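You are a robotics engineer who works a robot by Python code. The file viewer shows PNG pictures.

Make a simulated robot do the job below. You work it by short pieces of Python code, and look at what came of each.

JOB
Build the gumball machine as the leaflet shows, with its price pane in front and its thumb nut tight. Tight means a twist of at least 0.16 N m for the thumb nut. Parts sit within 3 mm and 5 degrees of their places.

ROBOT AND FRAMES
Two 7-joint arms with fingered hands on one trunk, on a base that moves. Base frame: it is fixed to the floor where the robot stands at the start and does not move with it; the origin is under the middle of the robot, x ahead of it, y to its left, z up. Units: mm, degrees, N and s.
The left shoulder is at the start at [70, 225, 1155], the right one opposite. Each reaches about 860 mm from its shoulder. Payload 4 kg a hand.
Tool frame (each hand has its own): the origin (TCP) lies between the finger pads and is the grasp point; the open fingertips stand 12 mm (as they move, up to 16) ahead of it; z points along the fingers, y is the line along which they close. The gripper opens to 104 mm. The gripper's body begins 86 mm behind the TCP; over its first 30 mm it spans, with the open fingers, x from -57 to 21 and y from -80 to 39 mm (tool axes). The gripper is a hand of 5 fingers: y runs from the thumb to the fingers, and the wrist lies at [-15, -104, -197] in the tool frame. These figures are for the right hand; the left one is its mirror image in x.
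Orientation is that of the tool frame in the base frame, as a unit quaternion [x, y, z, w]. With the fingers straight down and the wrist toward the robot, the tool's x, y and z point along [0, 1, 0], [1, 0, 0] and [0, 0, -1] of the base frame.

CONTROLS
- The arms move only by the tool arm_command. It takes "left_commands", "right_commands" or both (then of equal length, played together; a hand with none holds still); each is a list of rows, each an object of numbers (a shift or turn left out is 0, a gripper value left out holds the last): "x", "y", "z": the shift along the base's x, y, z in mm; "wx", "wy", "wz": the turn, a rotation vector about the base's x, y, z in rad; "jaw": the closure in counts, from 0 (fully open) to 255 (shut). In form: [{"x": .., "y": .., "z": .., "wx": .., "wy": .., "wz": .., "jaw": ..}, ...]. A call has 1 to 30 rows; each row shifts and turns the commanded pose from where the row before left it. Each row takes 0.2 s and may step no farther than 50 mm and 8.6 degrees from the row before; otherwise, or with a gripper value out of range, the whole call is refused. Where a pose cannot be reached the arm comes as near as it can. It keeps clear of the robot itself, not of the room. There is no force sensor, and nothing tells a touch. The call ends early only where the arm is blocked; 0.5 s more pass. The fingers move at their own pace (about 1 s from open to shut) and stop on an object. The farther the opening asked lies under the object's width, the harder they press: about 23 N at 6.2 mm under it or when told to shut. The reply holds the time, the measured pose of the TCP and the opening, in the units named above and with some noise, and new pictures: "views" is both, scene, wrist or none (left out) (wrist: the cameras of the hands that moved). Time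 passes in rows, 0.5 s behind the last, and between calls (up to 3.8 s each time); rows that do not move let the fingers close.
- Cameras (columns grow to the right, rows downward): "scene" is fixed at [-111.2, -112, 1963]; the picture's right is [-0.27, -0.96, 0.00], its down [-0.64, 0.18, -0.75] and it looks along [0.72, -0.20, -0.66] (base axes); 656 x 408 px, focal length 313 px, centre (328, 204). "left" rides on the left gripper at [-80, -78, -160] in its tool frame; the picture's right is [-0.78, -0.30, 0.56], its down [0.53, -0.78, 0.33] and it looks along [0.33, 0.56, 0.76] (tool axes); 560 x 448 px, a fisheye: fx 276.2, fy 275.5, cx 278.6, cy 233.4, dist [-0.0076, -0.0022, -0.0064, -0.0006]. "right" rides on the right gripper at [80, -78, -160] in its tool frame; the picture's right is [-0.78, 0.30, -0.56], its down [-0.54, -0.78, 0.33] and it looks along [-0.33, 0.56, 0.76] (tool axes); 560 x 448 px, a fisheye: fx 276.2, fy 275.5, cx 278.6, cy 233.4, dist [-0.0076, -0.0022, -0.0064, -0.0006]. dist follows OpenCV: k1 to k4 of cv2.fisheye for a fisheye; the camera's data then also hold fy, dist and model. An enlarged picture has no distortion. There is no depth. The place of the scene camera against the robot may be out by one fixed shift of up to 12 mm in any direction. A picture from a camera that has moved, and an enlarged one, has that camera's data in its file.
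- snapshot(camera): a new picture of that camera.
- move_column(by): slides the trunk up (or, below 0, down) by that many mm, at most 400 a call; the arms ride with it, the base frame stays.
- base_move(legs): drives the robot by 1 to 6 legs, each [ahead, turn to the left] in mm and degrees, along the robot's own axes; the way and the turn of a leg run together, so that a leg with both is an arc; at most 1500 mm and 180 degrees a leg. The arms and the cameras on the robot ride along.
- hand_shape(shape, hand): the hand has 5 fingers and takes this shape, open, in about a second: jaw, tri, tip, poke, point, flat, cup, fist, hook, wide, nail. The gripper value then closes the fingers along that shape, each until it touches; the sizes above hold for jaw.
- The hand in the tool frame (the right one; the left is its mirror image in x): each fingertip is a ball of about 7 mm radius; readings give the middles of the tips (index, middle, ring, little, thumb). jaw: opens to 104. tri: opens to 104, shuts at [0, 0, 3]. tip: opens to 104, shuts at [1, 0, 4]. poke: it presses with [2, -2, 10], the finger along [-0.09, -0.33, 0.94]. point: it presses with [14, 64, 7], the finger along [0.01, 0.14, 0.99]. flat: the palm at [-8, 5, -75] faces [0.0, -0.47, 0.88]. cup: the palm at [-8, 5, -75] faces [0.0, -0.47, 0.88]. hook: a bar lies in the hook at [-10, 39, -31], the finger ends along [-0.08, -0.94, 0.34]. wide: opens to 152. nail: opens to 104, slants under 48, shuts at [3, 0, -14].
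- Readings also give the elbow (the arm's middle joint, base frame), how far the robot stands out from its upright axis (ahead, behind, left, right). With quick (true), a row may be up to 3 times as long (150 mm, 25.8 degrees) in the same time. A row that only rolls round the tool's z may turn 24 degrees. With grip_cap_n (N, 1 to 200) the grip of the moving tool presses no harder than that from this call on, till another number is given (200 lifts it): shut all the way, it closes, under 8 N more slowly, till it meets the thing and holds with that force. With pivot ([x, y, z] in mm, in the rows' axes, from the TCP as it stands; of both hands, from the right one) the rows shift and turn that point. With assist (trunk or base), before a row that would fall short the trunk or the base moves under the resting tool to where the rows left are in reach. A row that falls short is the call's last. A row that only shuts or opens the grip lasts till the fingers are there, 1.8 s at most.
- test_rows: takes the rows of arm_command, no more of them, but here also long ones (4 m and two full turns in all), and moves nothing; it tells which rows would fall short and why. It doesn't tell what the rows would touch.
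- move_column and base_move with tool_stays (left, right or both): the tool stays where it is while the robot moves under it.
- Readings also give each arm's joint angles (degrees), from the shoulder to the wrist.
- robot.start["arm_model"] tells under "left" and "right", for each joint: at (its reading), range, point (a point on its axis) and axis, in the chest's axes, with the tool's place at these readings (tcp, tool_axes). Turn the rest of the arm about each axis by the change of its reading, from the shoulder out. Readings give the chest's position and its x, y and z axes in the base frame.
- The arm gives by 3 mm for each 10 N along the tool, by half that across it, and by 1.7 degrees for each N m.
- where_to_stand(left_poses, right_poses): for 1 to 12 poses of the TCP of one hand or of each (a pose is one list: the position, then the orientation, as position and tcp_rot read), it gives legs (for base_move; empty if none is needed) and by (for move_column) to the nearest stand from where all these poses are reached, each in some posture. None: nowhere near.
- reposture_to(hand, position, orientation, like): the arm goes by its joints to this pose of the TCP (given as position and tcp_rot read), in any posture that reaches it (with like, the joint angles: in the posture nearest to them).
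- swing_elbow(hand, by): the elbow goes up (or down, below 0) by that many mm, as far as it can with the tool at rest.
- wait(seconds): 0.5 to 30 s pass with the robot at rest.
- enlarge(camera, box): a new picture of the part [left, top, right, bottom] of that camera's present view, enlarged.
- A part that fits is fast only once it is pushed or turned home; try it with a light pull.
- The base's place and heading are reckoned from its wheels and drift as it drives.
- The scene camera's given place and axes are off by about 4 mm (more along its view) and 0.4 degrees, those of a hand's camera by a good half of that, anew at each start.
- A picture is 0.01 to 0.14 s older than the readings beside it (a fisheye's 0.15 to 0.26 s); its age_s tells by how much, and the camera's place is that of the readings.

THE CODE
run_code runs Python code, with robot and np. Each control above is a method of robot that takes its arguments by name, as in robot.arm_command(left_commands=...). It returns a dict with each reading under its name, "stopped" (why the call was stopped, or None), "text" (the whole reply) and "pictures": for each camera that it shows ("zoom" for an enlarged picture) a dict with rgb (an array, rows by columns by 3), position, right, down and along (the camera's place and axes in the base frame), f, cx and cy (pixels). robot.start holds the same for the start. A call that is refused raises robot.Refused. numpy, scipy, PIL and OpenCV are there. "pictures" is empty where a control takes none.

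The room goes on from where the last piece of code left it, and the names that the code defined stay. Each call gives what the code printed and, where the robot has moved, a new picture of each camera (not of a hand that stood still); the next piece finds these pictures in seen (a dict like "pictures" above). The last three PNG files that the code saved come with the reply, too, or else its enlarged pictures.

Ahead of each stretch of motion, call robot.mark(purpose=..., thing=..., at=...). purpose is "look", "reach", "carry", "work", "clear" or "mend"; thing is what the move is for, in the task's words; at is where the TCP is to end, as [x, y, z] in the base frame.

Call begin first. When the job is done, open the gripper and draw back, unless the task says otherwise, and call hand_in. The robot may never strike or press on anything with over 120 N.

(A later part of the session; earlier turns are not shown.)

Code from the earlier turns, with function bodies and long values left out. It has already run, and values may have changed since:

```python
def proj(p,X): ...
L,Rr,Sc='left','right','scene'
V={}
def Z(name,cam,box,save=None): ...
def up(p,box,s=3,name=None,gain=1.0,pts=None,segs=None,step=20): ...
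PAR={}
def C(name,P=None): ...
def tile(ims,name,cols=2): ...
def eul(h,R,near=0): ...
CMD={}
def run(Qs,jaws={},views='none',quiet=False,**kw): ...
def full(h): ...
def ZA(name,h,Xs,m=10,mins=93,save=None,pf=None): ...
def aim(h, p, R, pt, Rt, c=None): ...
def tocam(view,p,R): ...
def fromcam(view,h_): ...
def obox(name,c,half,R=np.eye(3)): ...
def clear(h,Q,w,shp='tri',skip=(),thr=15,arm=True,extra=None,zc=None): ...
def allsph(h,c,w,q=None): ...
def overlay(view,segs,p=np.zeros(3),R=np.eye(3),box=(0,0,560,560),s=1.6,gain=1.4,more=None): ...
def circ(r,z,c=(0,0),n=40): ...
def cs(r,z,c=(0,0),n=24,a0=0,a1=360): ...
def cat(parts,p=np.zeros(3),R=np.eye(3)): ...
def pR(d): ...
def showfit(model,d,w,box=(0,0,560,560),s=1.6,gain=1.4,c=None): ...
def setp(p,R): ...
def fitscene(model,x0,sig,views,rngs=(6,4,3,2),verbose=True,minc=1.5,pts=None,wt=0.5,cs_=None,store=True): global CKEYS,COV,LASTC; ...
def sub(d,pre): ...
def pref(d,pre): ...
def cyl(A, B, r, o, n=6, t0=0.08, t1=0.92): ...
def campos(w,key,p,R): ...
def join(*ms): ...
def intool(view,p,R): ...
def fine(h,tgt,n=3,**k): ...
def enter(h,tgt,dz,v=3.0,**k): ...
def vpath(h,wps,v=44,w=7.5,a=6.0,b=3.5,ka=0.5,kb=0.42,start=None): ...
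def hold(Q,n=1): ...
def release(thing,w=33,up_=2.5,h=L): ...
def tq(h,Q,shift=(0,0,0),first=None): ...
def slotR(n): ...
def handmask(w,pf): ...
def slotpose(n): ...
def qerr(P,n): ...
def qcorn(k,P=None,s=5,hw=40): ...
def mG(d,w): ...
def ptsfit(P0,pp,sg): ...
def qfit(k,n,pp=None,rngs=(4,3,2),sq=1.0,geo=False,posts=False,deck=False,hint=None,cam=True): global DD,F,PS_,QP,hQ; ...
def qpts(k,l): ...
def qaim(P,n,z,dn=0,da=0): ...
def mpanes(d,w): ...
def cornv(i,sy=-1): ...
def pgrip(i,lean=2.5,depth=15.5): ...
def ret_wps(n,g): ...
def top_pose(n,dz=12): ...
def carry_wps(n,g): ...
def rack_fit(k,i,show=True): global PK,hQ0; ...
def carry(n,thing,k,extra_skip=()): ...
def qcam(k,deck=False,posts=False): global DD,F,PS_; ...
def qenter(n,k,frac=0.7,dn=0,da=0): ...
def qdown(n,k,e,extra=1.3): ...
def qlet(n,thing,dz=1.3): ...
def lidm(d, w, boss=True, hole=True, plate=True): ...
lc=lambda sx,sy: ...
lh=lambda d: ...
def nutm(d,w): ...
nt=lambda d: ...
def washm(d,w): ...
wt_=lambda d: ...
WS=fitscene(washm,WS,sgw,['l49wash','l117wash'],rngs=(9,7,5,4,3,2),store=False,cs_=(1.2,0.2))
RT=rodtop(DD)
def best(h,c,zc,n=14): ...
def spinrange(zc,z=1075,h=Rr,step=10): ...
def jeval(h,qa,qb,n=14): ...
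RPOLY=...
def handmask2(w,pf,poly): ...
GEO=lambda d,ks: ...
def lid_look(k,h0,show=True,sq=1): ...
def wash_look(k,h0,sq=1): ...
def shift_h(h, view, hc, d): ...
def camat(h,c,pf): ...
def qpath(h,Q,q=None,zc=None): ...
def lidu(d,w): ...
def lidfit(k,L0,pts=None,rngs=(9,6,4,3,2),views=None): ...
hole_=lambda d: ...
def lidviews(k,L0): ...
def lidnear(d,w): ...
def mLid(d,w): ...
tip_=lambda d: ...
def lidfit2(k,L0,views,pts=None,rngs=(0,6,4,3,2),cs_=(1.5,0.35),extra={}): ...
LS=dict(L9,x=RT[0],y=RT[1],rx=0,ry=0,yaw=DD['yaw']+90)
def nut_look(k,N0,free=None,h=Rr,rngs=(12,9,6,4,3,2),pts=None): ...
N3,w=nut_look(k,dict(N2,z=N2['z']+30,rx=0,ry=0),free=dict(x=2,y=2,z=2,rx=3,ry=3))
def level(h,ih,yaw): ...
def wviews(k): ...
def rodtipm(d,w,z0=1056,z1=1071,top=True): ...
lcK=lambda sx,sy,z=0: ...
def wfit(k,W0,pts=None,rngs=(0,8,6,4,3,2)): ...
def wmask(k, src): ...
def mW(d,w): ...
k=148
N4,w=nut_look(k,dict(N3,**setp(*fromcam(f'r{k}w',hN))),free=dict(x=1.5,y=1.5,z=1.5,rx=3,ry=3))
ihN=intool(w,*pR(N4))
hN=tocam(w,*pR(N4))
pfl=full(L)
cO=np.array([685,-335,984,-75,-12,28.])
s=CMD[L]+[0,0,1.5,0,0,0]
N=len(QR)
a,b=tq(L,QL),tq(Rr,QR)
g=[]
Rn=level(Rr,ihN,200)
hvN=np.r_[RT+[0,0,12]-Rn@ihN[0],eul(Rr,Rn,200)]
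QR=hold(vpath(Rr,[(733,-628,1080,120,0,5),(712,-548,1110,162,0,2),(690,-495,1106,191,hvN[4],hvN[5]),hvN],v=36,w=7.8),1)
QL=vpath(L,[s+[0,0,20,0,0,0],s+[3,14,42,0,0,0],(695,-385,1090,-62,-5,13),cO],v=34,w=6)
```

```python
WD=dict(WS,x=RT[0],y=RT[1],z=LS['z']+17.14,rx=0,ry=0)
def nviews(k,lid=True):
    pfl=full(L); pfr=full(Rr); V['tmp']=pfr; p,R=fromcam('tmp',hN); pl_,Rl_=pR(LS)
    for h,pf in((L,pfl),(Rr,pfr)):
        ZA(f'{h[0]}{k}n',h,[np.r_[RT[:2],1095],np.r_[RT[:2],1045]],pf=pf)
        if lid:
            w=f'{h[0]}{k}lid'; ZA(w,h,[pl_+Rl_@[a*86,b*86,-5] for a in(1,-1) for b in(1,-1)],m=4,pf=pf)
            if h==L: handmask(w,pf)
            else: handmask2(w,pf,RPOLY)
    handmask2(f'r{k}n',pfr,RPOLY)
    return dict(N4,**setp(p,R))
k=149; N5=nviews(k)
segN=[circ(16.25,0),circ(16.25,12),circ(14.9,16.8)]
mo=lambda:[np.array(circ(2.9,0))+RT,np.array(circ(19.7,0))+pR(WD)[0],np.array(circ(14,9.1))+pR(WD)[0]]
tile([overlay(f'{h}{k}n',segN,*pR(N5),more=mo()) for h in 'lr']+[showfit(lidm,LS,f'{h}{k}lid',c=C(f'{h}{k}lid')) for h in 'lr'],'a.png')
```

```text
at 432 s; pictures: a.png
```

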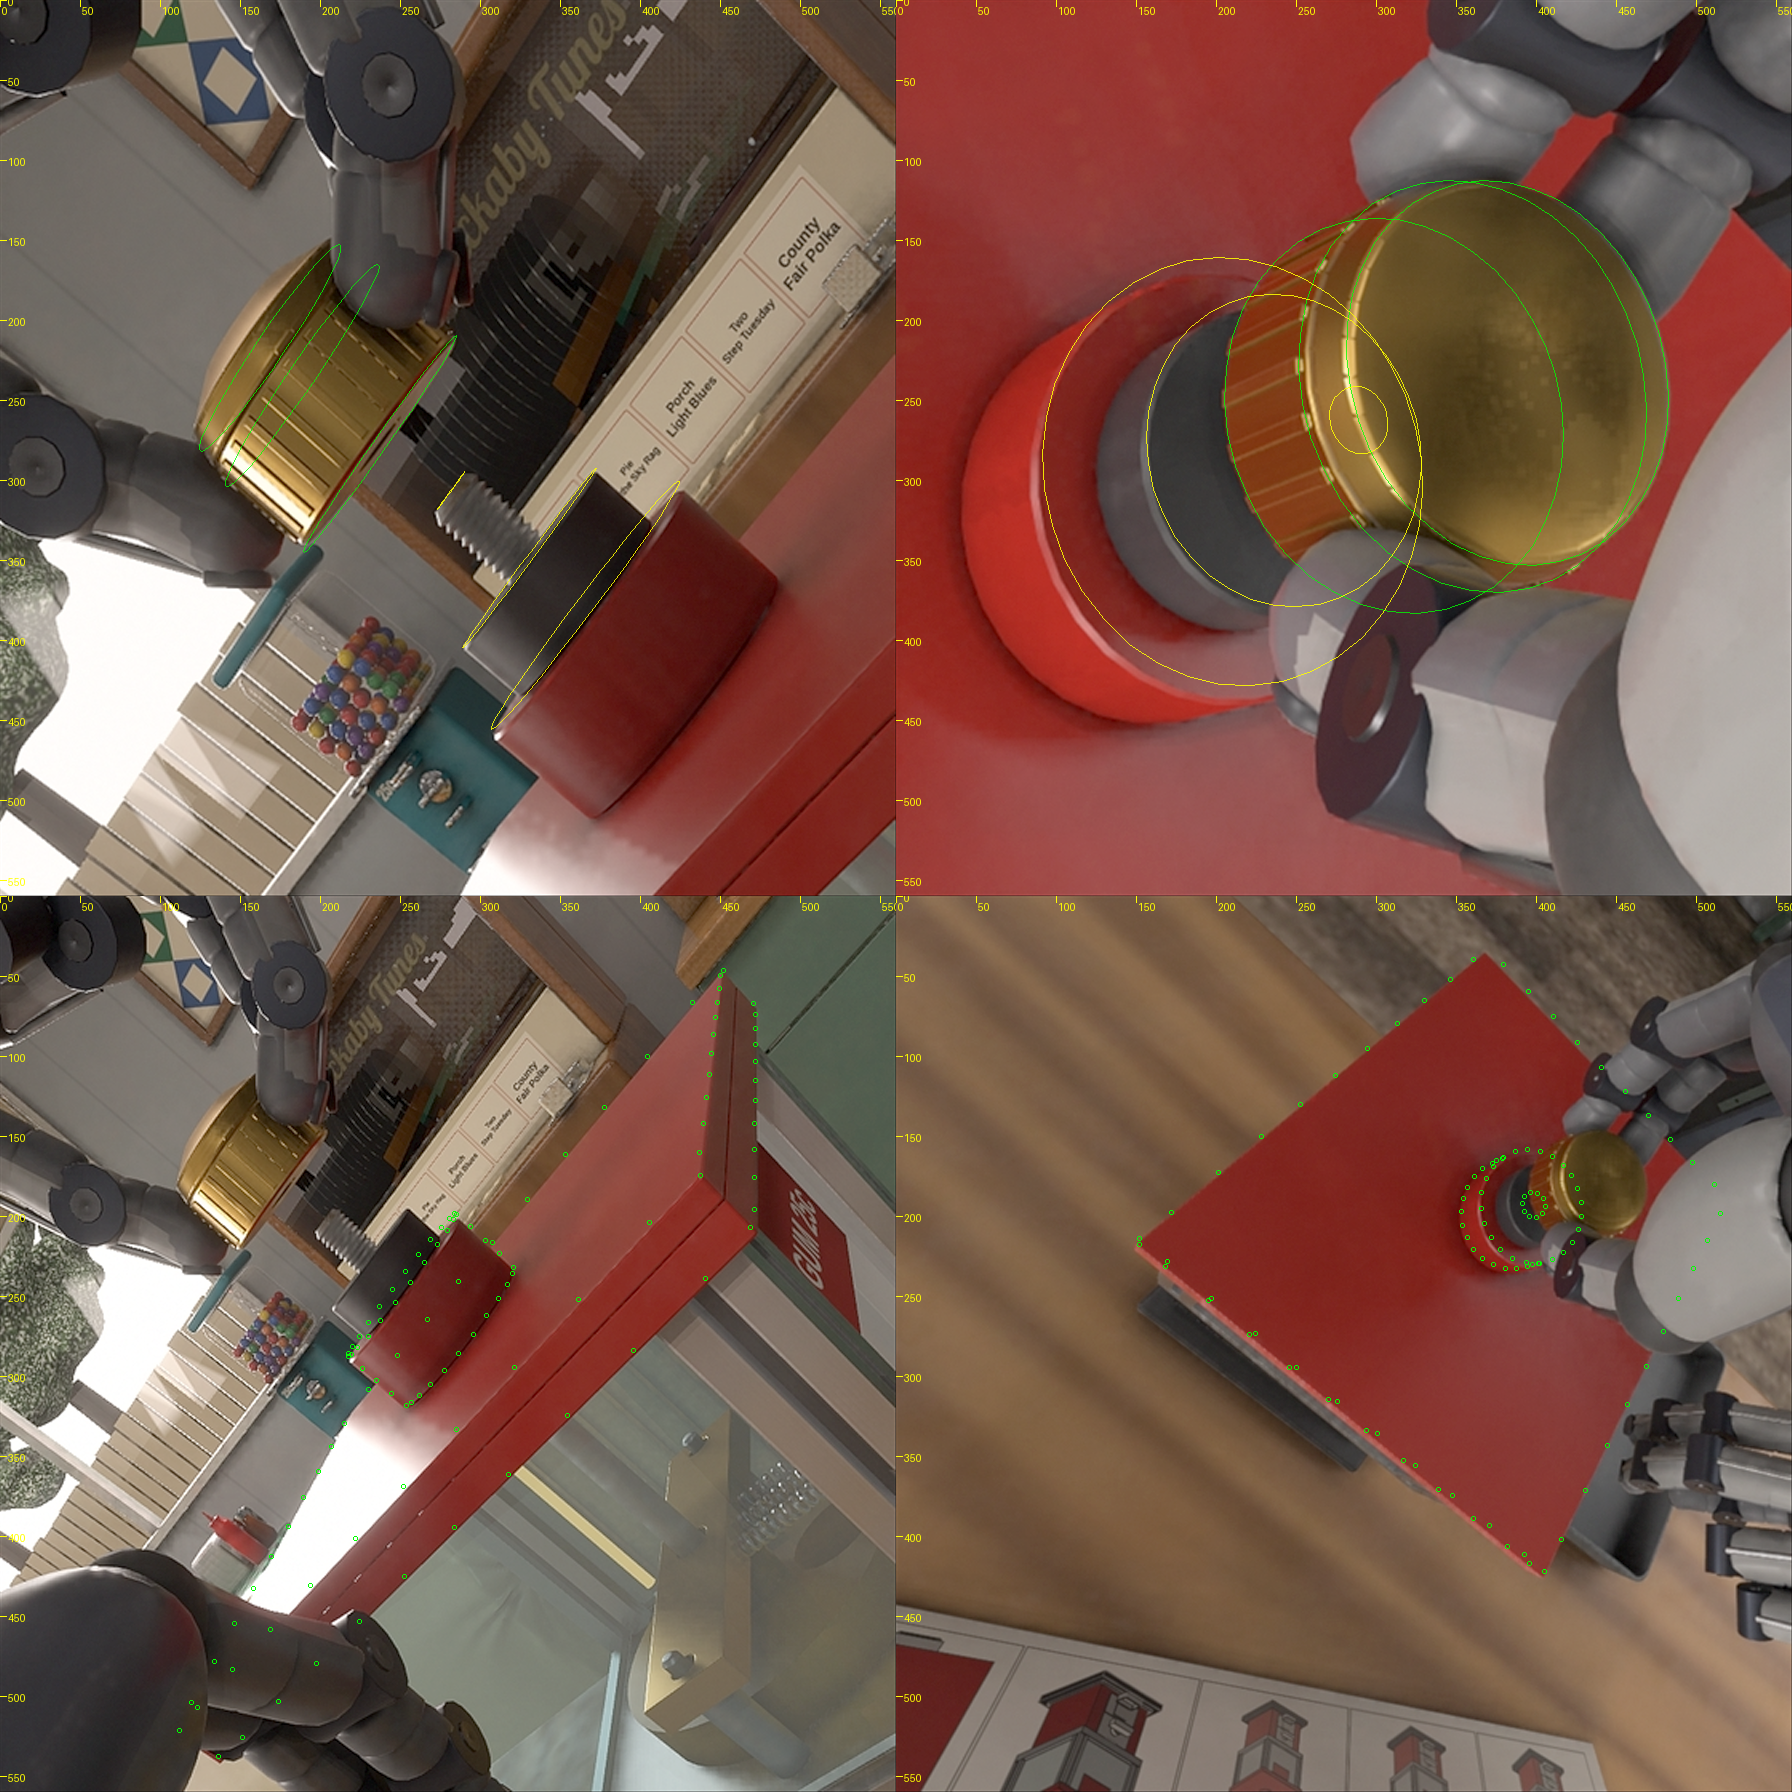

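```python
NV=dict(rod=(1064,1072),tip=True)
def nutm2(d,w):
    p,R=pR(d); o,o0=campos(w,'nut',p,R); az=np.degrees(np.arctan2(o0[1],o0[0]))
    if w[0]=='r': return cat([cs(d['r'],0,n=10,a0=az-70,a1=az+30),cs(d['r2'],d['h2'],n=24)],p,R)
    return cat([cs(d['r'],0,n=12,a0=az-80,a1=az+80),cs(d['r']-0.3,d['h1'],n=8,a0=az-45,a1=az+60)]+cyl((0,0,0),(0,0,6),d['r'],o,3,0.1,0.7),p,R)
def mN(d,w):
    Ld=sub(d,'K'); Wd=sub(d,'W'); Nd=sub(d,'N')
    if w.endswith('lid'): return lidm(Ld,w,boss=False,hole=False)
    pw,Rw=pR(Wd); o,o0=campos(w,'wash',pw,Rw); az=np.degrees(np.arctan2(o0[1],o0[0])); pk,Rk=pR(Ld); ok,ok0=campos(w,'lid',pk,Rk); ak=np.degrees(np.arctan2(ok0[1],ok0[0]))
    parts=[nutm2(Nd,w),cat([cs(Ld['rb'],0,n=10,a0=ak-70,a1=ak+70),cs(Ld['rb'],Ld['hb'],n=10,a0=ak-70,a1=ak+70)],pk,Rk)]
    if w[0]=='l':
        parts+=[cat(cyl((0,0,0),(0,0,Ld['hb']),Ld['rb'],ok,4),pk,Rk),cat(cyl((0,0,0),(0,0,Wd['t']),Wd['r'],o,3)+[cs(Wd['r'],Wd['t'],n=8,a0=az+110,a1=az+250)],pw,Rw)]
        if NV['rod']:
            oo,_=campos(w,'rodt',np.zeros(3),np.eye(3)); c=(d['Tx'],d['Ty']); parts.append(cat(cyl((*c,NV['rod'][0]),(*c,NV['rod'][1]),3.7,oo,6)))
        if NV['tip']: parts.append(cat([cs(2.9,d['Tz'],(d['Tx'],d['Ty']),n=3,a0=az-40,a1=az+40)]))
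    else: parts.append(cat([cs(Wd['r'],0,n=8,a0=az-65,a1=az+50),cs(Wd['r'],Wd['t'],n=8,a0=az-55,a1=az+50)],pw,Rw))
    return join(*parts)
def nfit(k,N0,pts=None,rngs=(8,6,4,3,2),views=None,ex={},K0=None):
    x0={**pref(K0 or LS,'K'),**pref(WD,'W'),**pref(N0,'N'),'Tx':RT[0],'Ty':RT[1],'Tz':RT[2]}
    sg=GEO(x0,dict(dict(Nx=3,Ny=3,Nz=3,Nrx=3,Nry=3,Tx=.4,Ty=.4,Tz=.7,Kyaw=.3,Wx=.6,Wy=.6,Nh1=.7,Nr=.15,Wt=.2),**ex))
    d=fitscene(mN,x0,sg,views or [f'l{k}n',f'l{k}lid',f'r{k}n',f'r{k}lid'],rngs=rngs,pts=pts,cs_=(2,0.4),store=True)
    Nd=sub(d,'N'); tip=np.array([d['Tx'],d['Ty'],d['Tz']]); print('nut - tip',(pR(Nd)[0]-tip).round(2),'gap to washer',round(Nd['z']-d['Wz']-d['Wt'],2)); return d,Nd,tip
N5['h1']=12.0
pts=[(f'r{k}lid',lcK(-1,1),(368,37)),(f'r{k}lid',lcK(-1,-1),(151,219)),(f'r{k}lid',lcK(1,-1),(403,423)),(f'l{k}lid',lcK(1,1),(453,189)),(f'l{k}lid',lcK(-1,1),(450,49)),(f'r{k}n',lambda d:nt(sub(d,'N')),(381,233))]
d,N5b,tip=nfit(k,N5,pts,rngs=(0,7,5,4,3,2))
tile([showfit(mN,d,f'{h}{k}n') for h in 'lr']+[showfit(mN,d,f'{h}{k}lid') for h in 'lr'],'a.png')
```

```text
Kyaw=95.12±0.19 Wx=684.47±0.18 Wy=-484.41±0.22 Wt=9.15±0.16 Nx=685.87±0.28 Ny=-485.05±0.38 Nz=1085.73±0.29 Nr=16.23±0.11 Nh1=12.08±0.24 Nrx=1.63±0.84 Nry=2.48±0.56 Tx=684.71±0.25 Ty=-484.49±0.36 Tz=1074.66±0.36
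  cams {'st192left': [-7.08, -5.51, -1.81, 0.65, -0.75, -0.82], 'st192right': [0.85, -1.62, -1.28, -0.05, -0.05, 0.0]} n [56, 29, 43, 22] med 0.54 pts [-0.  -1.3  0.7 -0.8  1.8  1.3 -1.4 -1.5  2.2  0.7  0.2 -0.2]
nut - tip [ 1.16 -0.56 11.07] gap to washer 23.72
at 432 s; pictures: a.png
```

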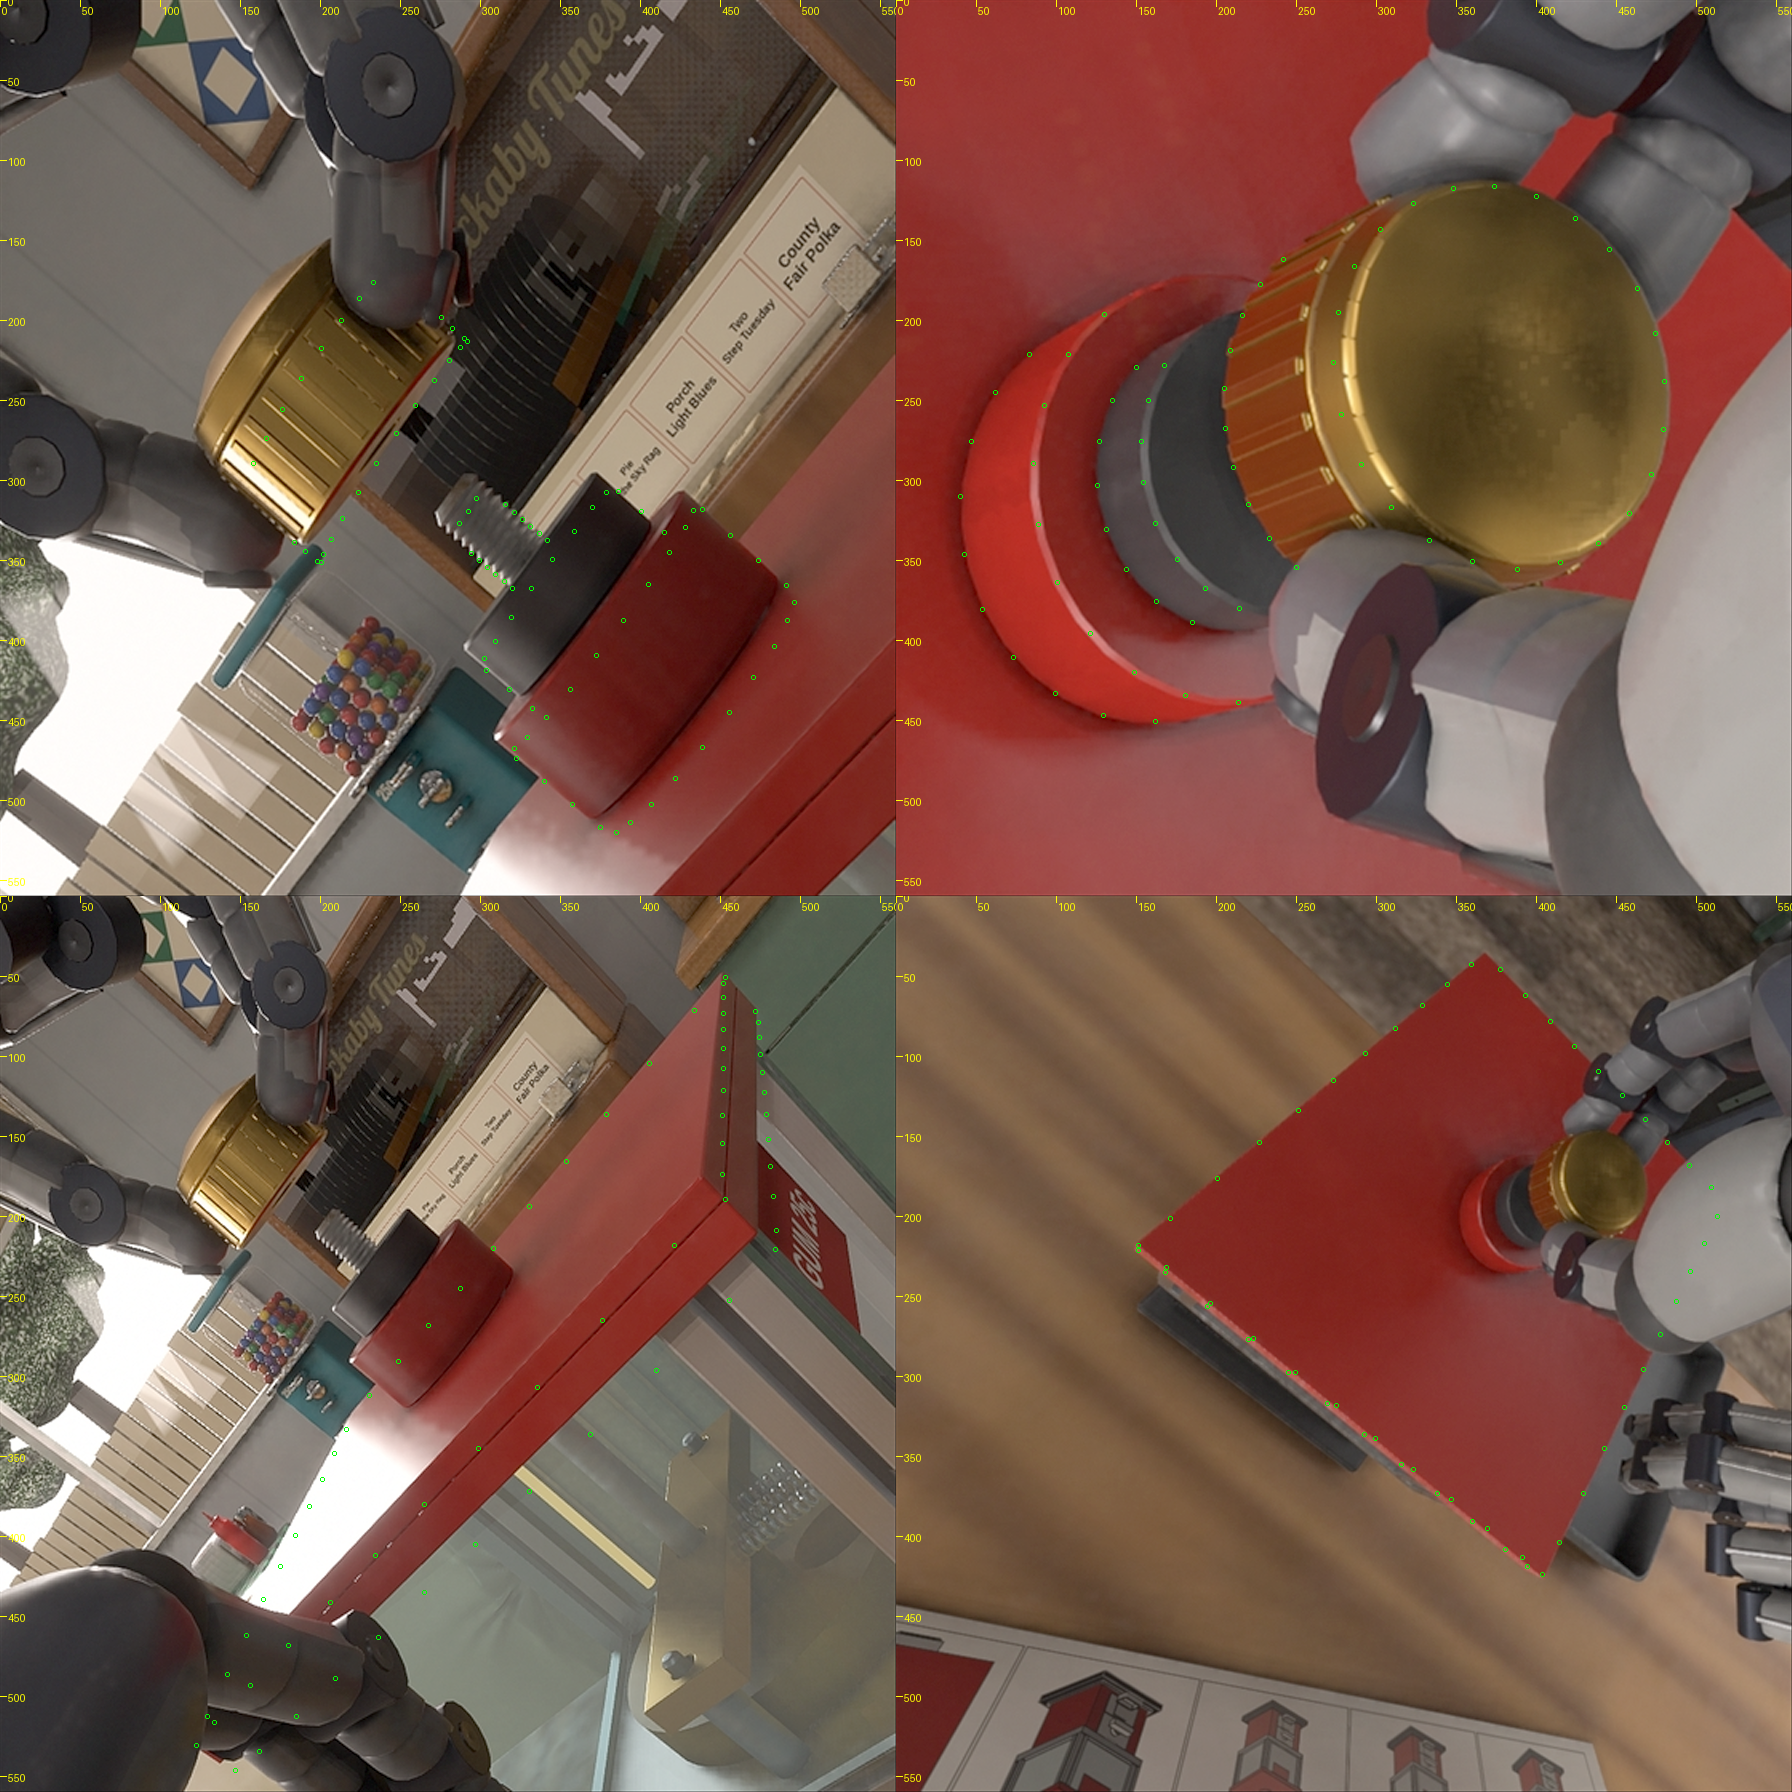

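```python
for i in range(6): PAR[f"st{V[f'l{k}n']['st']}left.{i}"][0]=0
pts=[(f'r{k}lid',lcK(-1,1),(368,37)),(f'r{k}lid',lcK(-1,-1),(151,219)),(f'r{k}lid',lcK(1,-1),(403,423)),(f'l{k}lid',lcK(1,1),(438,176)),(f'l{k}lid',lcK(1,1,-12),(473,210)),(f'l{k}lid',lcK(-1,1),(450,49)),(f'r{k}n',lambda d:nt(sub(d,'N')),(381,233))]
d,N5b,tip=nfit(k,N5,pts,rngs=(0,7,5,4,3,2),ex=dict(Nh2=1,Nr2=.4,Khb=.4,Krb=.2))
tile([showfit(mN,d,f'{h}{k}n') for h in 'lr']+[showfit(mN,d,f'{h}{k}lid') for h in 'lr'],'a.png')
```

```text
Kyaw=95.13±0.19 Krb=19.71±0.11 Khb=17.38±0.18 Wx=684.61±0.19 Wy=-484.39±0.21 Wt=9.11±0.14 Nx=686.68±0.34 Ny=-485.02±0.37 Nz=1085.53±0.29 Nr=16.24±0.13 Nh1=12.87±0.22 Nr2=14.81±0.15 Nh2=16.20±0.41 Nrx=1.15±0.86 Nry=-1.66±0.71 Tx=684.86±0.27 Ty=-484.40±0.36 Tz=1075.05±0.26
  cams {'st192left': [-0.71, -0.32, 0.05, -0.12, -0.13, 0.01], 'st192right': [0.47, -1.6, -1.39, -0.05, -0.13, 0.02]} n [64, 44, 41, 25] med 0.4 pts [-0.  -1.4  0.8 -0.8  2.   1.1 -0.  -1.3  0.4  1.5  0.7 -0.4  0.5 -0.2]
nut - tip [ 1.83 -0.61 10.47] gap to washer 23.56
at 432 s; pictures: a.png
```

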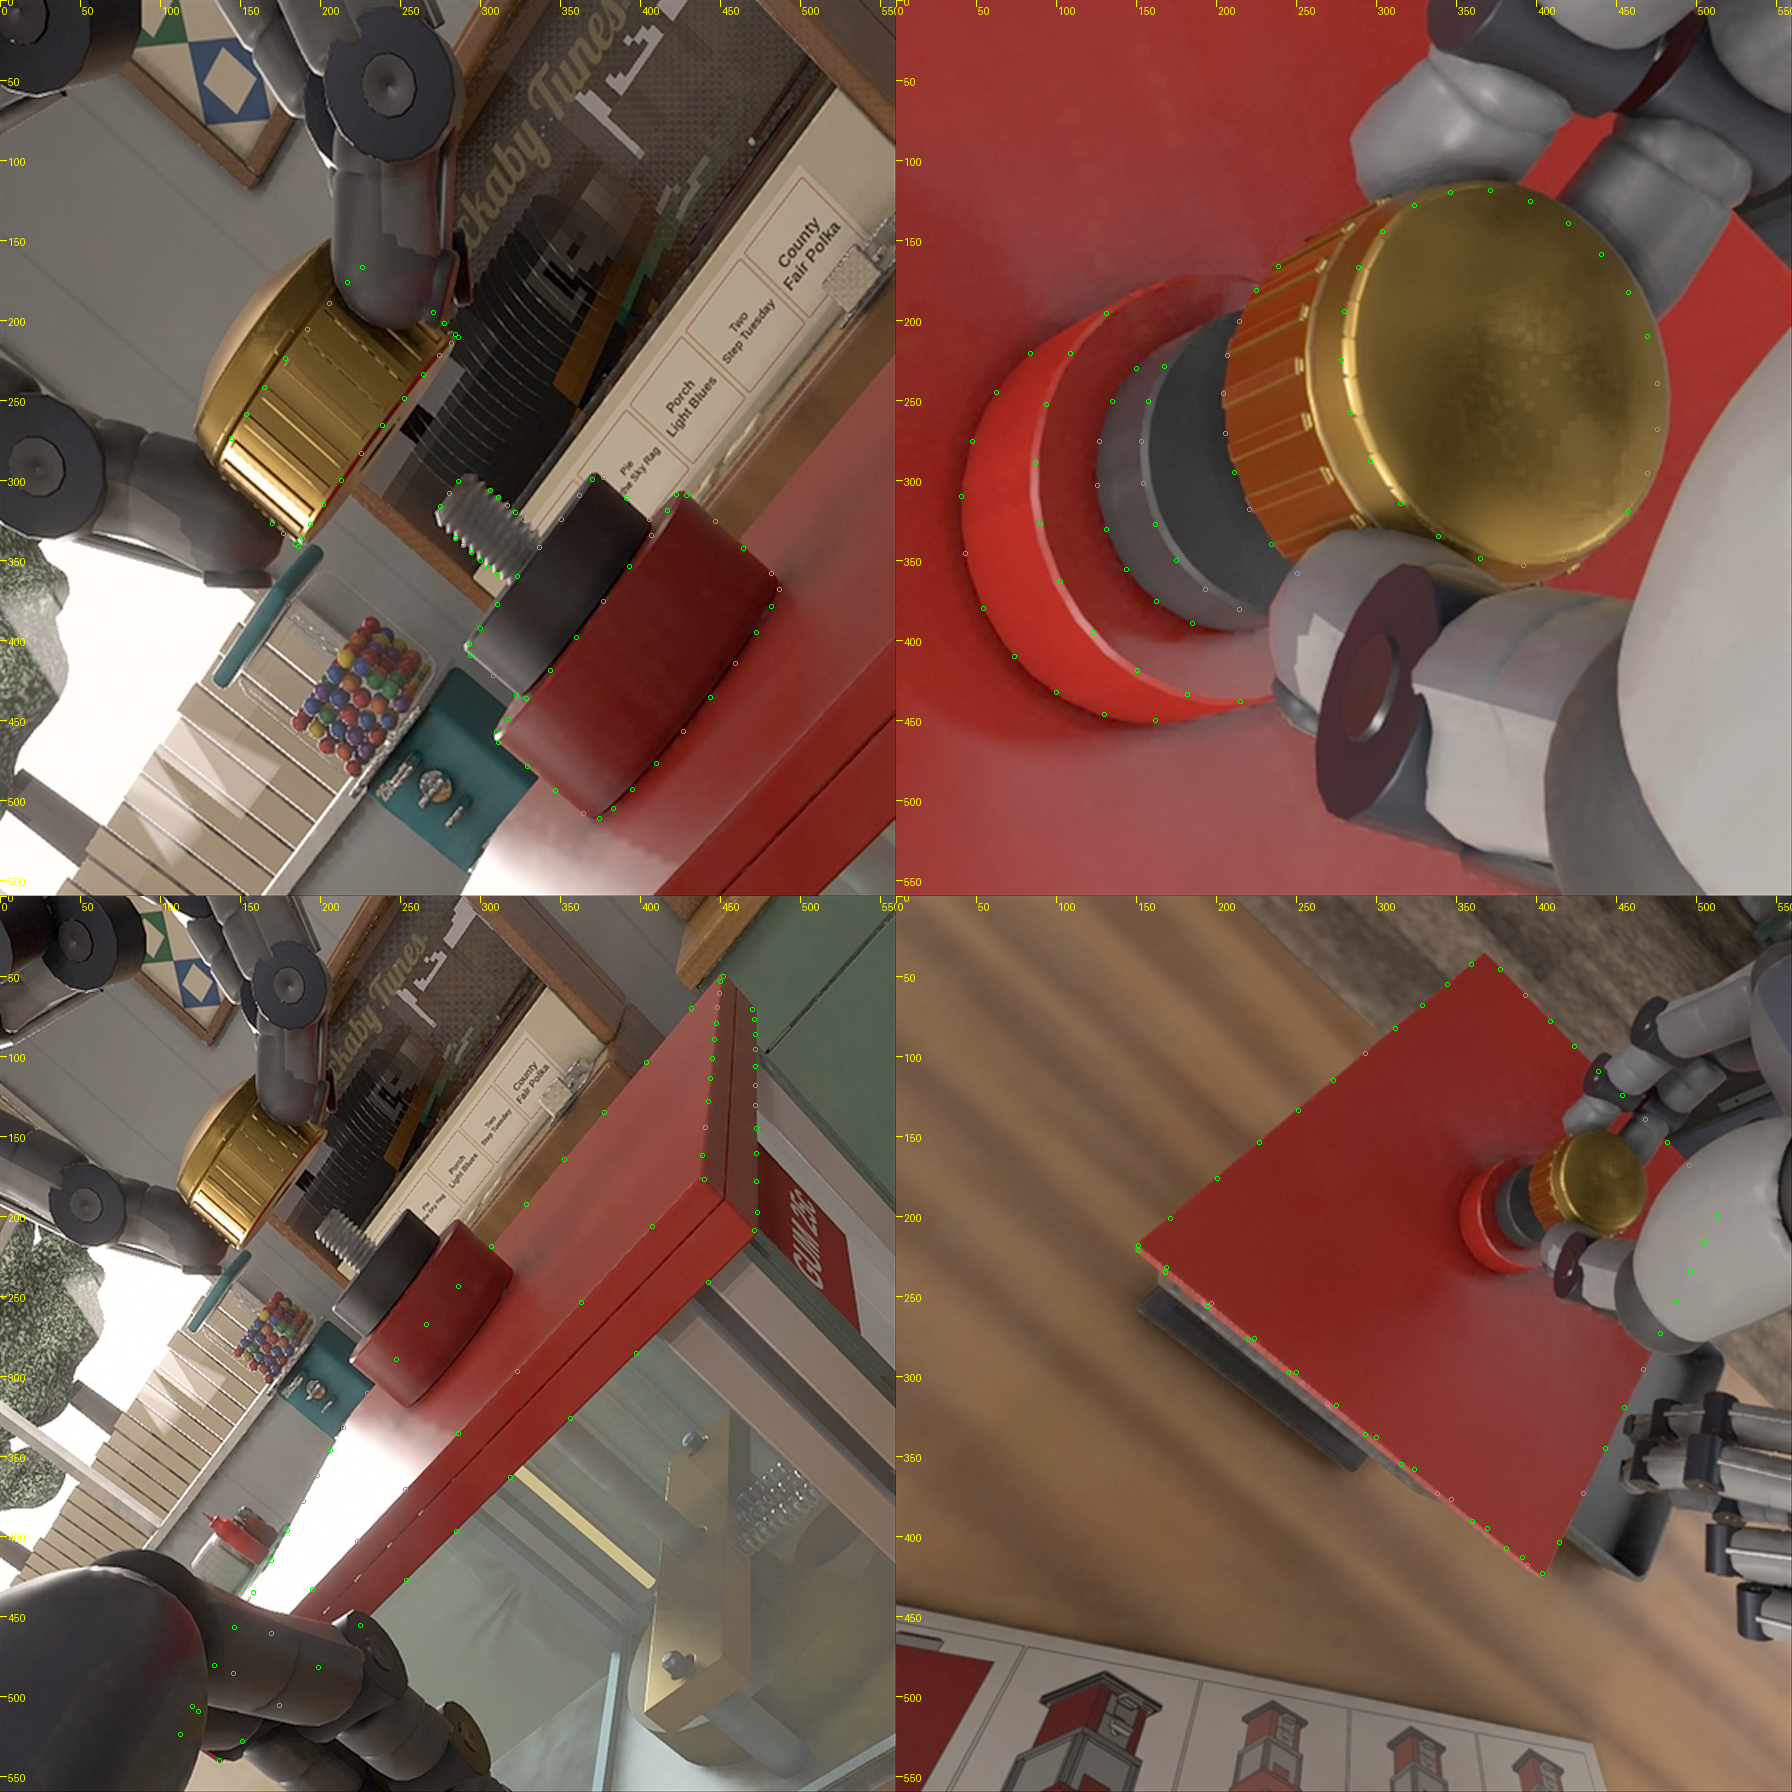

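```python
def nutm2(d,w):
    p,R=pR(d); o,o0=campos(w,'nut',p,R); az=np.degrees(np.arctan2(o0[1],o0[0]))
    if w[0]=='r': return cat([cs(d['r'],0,n=10,a0=az-70,a1=az+30),cs(d['r2'],d['h2'],n=14,a0=az-105,a1=az+105),cs(d['r']-0.3,d['h1'],n=12,a0=az-85,a1=az+40)],p,R)
    return cat([cs(d['r'],0,n=12,a0=az-80,a1=az+80),cs(d['r']-0.3,d['h1'],n=8,a0=az-45,a1=az+60),cs(d['r2'],d['h2'],n=8,a0=az-20,a1=az+85)]+cyl((0,0,0),(0,0,5),d['r'],o,3,0.1,0.7),p,R)
d,N5c,tip=nfit(k,dict(N5b,rx=0,ry=0,x=N5b['x']-0.3),pts[:-1],rngs=(4,3,3,2),ex=dict(Nh2=.5,Nr2=.3,Khb=.4,Krb=.2))
tile([showfit(mN,d,f'l{k}n',box=(100,130,380,410),s=3.2),showfit(mN,d,f'r{k}n',box=(180,90,500,410),s=2.8)],'a.png')
```

```text
Kyaw=95.13±0.19 Krb=19.71±0.12 Khb=17.23±0.21 Wx=684.48±0.21 Wy=-484.25±0.22 Wt=9.11±0.15 Nx=686.38±0.31 Ny=-484.93±0.36 Nz=1085.58±0.27 Nr=16.24±0.12 Nh1=12.85±0.22 Nr2=14.79±0.16 Nh2=16.43±0.23 Nrx=1.08±0.70 Nry=-1.30±0.58 Tx=684.85±0.26 Ty=-484.40±0.36 Tz=1075.06±0.26
  cams {'st192left': [-0.76, -0.29, 0.01, -0.13, -0.14, -0.0], 'st192right': [0.84, -1.72, -1.4, -0.04, -0.08, 0.05]} n [61, 43, 43, 28] med 0.41 pts [-0.2 -1.3  0.5 -0.9  1.4  1.1 -0.1 -1.2  0.4  1.6  0.6 -0.3]
nut - tip [ 1.52 -0.53 10.52] gap to washer 23.61
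at 432 s; pictures: a.png
```

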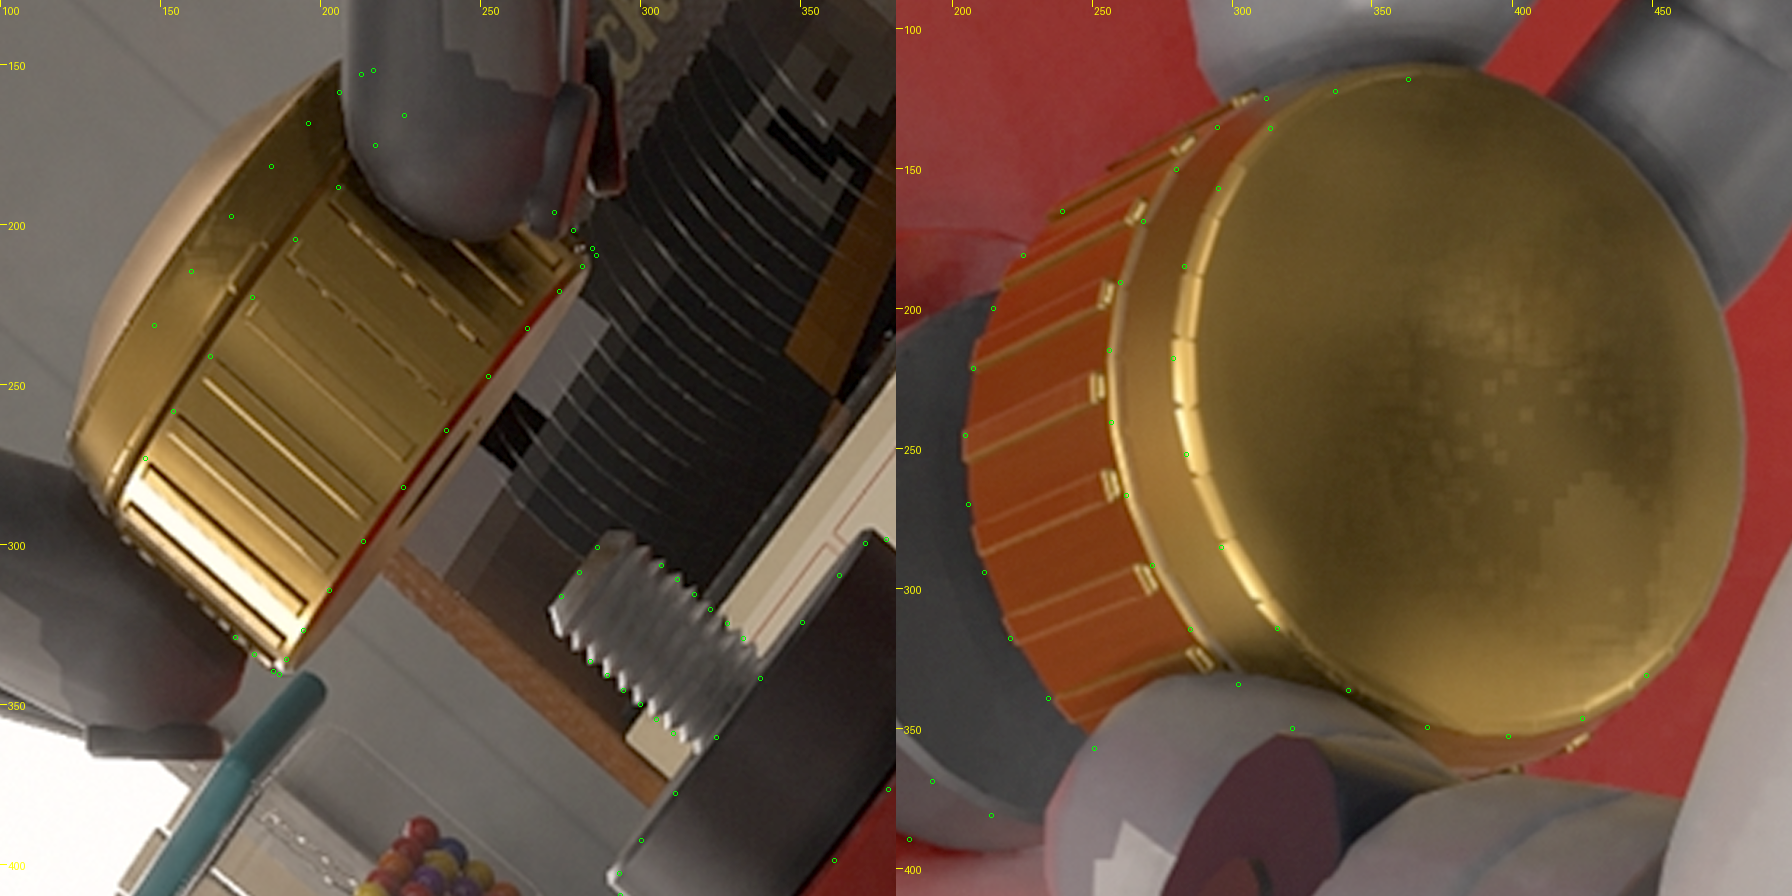

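```python
N5=N5c; N4=dict(N5); hN=tocam(f'r{k}n',*pR(N5)); WD.update(x=d['Wx'],y=d['Wy']); RT2=tip.copy()
tg=aim(Rr,*pR(N5),tip+[0,0,2.5],pR(dict(N5,rx=N5['rx']*.3,ry=N5['ry']*.3))[1]); print((tg-CMD[Rr]).round(2),tg.round(1))
fine(Rr,tg,n=3)
def nfit2(k,**kw):
    # cameras first (lid, boss, washer), then the nut from its place in the hand
    x0={**pref(LS,'K')}; f=lambda d,w:lidm(sub(d,'K'),w,hole=False,boss=not w.endswith('lid'),plate=w.endswith('lid'))
    fitscene(f,x0,GEO(x0,dict(Kyaw=kw.get('syaw',.3))),[f'l{k}lid',f'r{k}lid'],rngs=(9,6,4,3),cs_=(2,0.4),store=True,verbose=False)
    N0=dict(N4,**setp(*fromcam(f'r{k}n',hN))); return nfit(k,N0,rngs=kw.get('rngs',(5,4,3,2)),ex=dict(Nh1=.01,Nr=.01,Wt=.01,Wx=.4,Wy=.4))
k=150; nviews(k); d,N6,tip=nfit2(k)
tile([showfit(mN,d,f'l{k}n',box=(120,150,400,430),s=3.2),showfit(mN,d,f'r{k}n')],'a.png')
```

```text
[-1.32  0.69 -8.01 -0.02  0.4   1.11] [ 684.3 -484.  1090.   200.     0.3    1.8]
right at [ 685.9 -485.4 1089.   199.6    0.4    1.8] err [ 1.6 -1.4 -1.  -0.4  0.1  0. ] w 24.5 q [  80.    8. -100.   88.  109. -104. -130.] elb [ 649. -707. 1352.] zc 1414.9
Kyaw=94.99±0.20 Wx=684.64±0.16 Wy=-484.48±0.18 Nx=685.48±0.29 Ny=-484.92±0.29 Nz=1077.36±0.22 Nrx=0.62±0.64 Nry=-0.70±0.55 Tx=684.91±0.25 Ty=-484.38±0.36 Tz=1074.37±0.39
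  cams {'st193left': [-0.52, -0.6, 0.73, -0.06, -0.06, 0.03], 'st193right': [0.6, 0.18, 0.34, -0.14, -0.03, -0.08]} n [54, 43, 45, 31] med 0.18 pts 
nut - tip [ 0.57 -0.54  3.  ] gap to washer 15.41
at 433 s; pictures: scene, right, a.png
```

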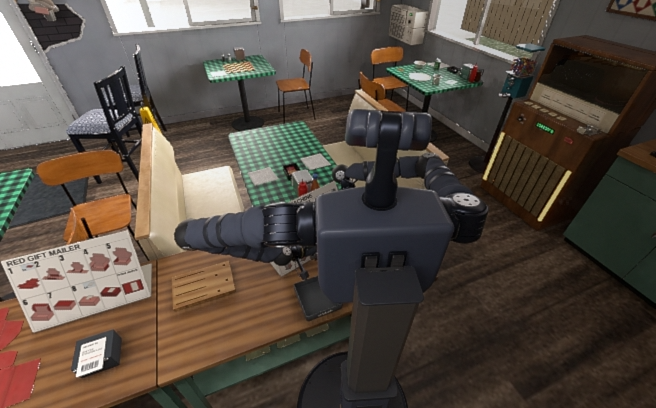

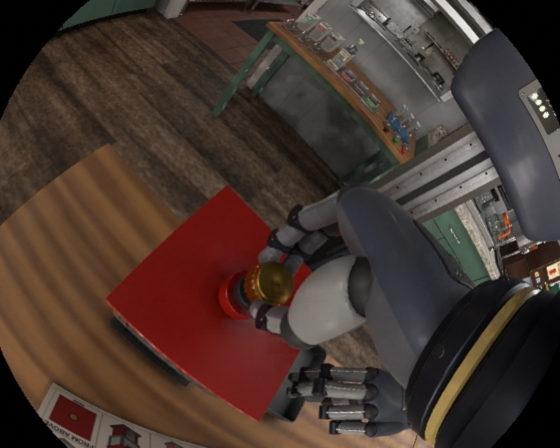

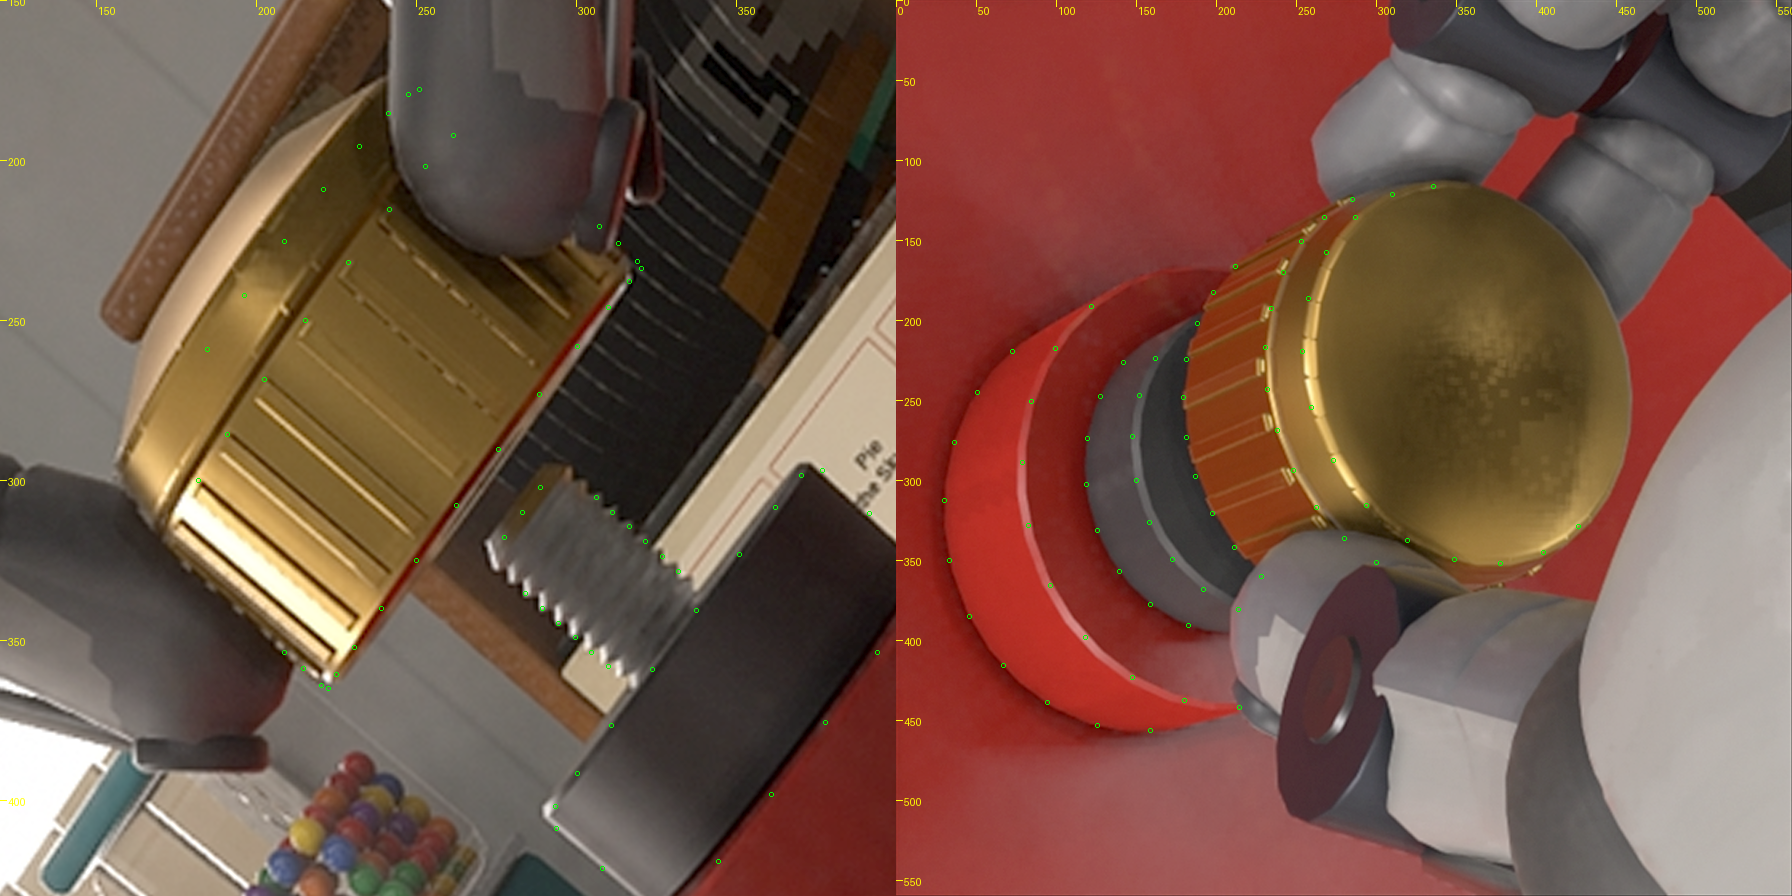

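```python
hN=tocam(f'r{k}n',*pR(N6))
tg=aim(Rr,*pR(N6),np.r_[684.85,-484.4,N6['z']-1.0],pR(dict(N6,rx=N6['rx']*.6,ry=N6['ry']*.6))[1]); print((tg-CMD[Rr]).round(2))
enter(Rr,tg,4.5,v=2.3)
NV=dict(rod=(1063.5,1069),tip=False)
k=151; nviews(k); d,N7,tip=nfit2(k); print('in tool',intool(f'r{k}n',*pR(N7))[0].round(2),intool(f'r{k-1}n',*pR(N6))[0].round(2))
tile([showfit(mN,d,f'l{k}n',box=(140,170,420,450),s=3.2),showfit(mN,d,f'r{k}n')],'a.png')
```

```text
[-0.57  0.58 -1.   -0.01  0.14  0.35]
right at [ 684.1 -484.  1083.7  199.5    0.8    1.9] err [ 0.3 -0.6 -0.8 -0.5  0.4 -0.2] w 24.5 q [  80.    8. -102.   87.  109. -104. -131.] elb [ 656. -702. 1353.] zc 1411.2
Kyaw=95.01±0.20 Wx=684.70±0.16 Wy=-484.50±0.19 Nx=684.76±0.28 Ny=-484.30±0.30 Nz=1071.95±0.22 Nrx=-0.10±0.65 Nry=-0.06±0.50 Tx=684.85±0.25 Ty=-484.42±0.36 Tz=1074.57±0.70
  cams {'st194left': [-0.2, -0.7, 0.87, -0.07, -0.06, 0.03], 'st194right': [0.5, 1.27, 0.6, 0.01, -0.1, -0.13]} n [73, 45, 46, 29] med 0.24 pts 
nut - tip [-0.09  0.12 -2.62] gap to washer 10.0
in tool [-0.64 -0.09 11.69] [-0.75 -0.13 11.98]
at 434 s; pictures: scene, right, a.png
```

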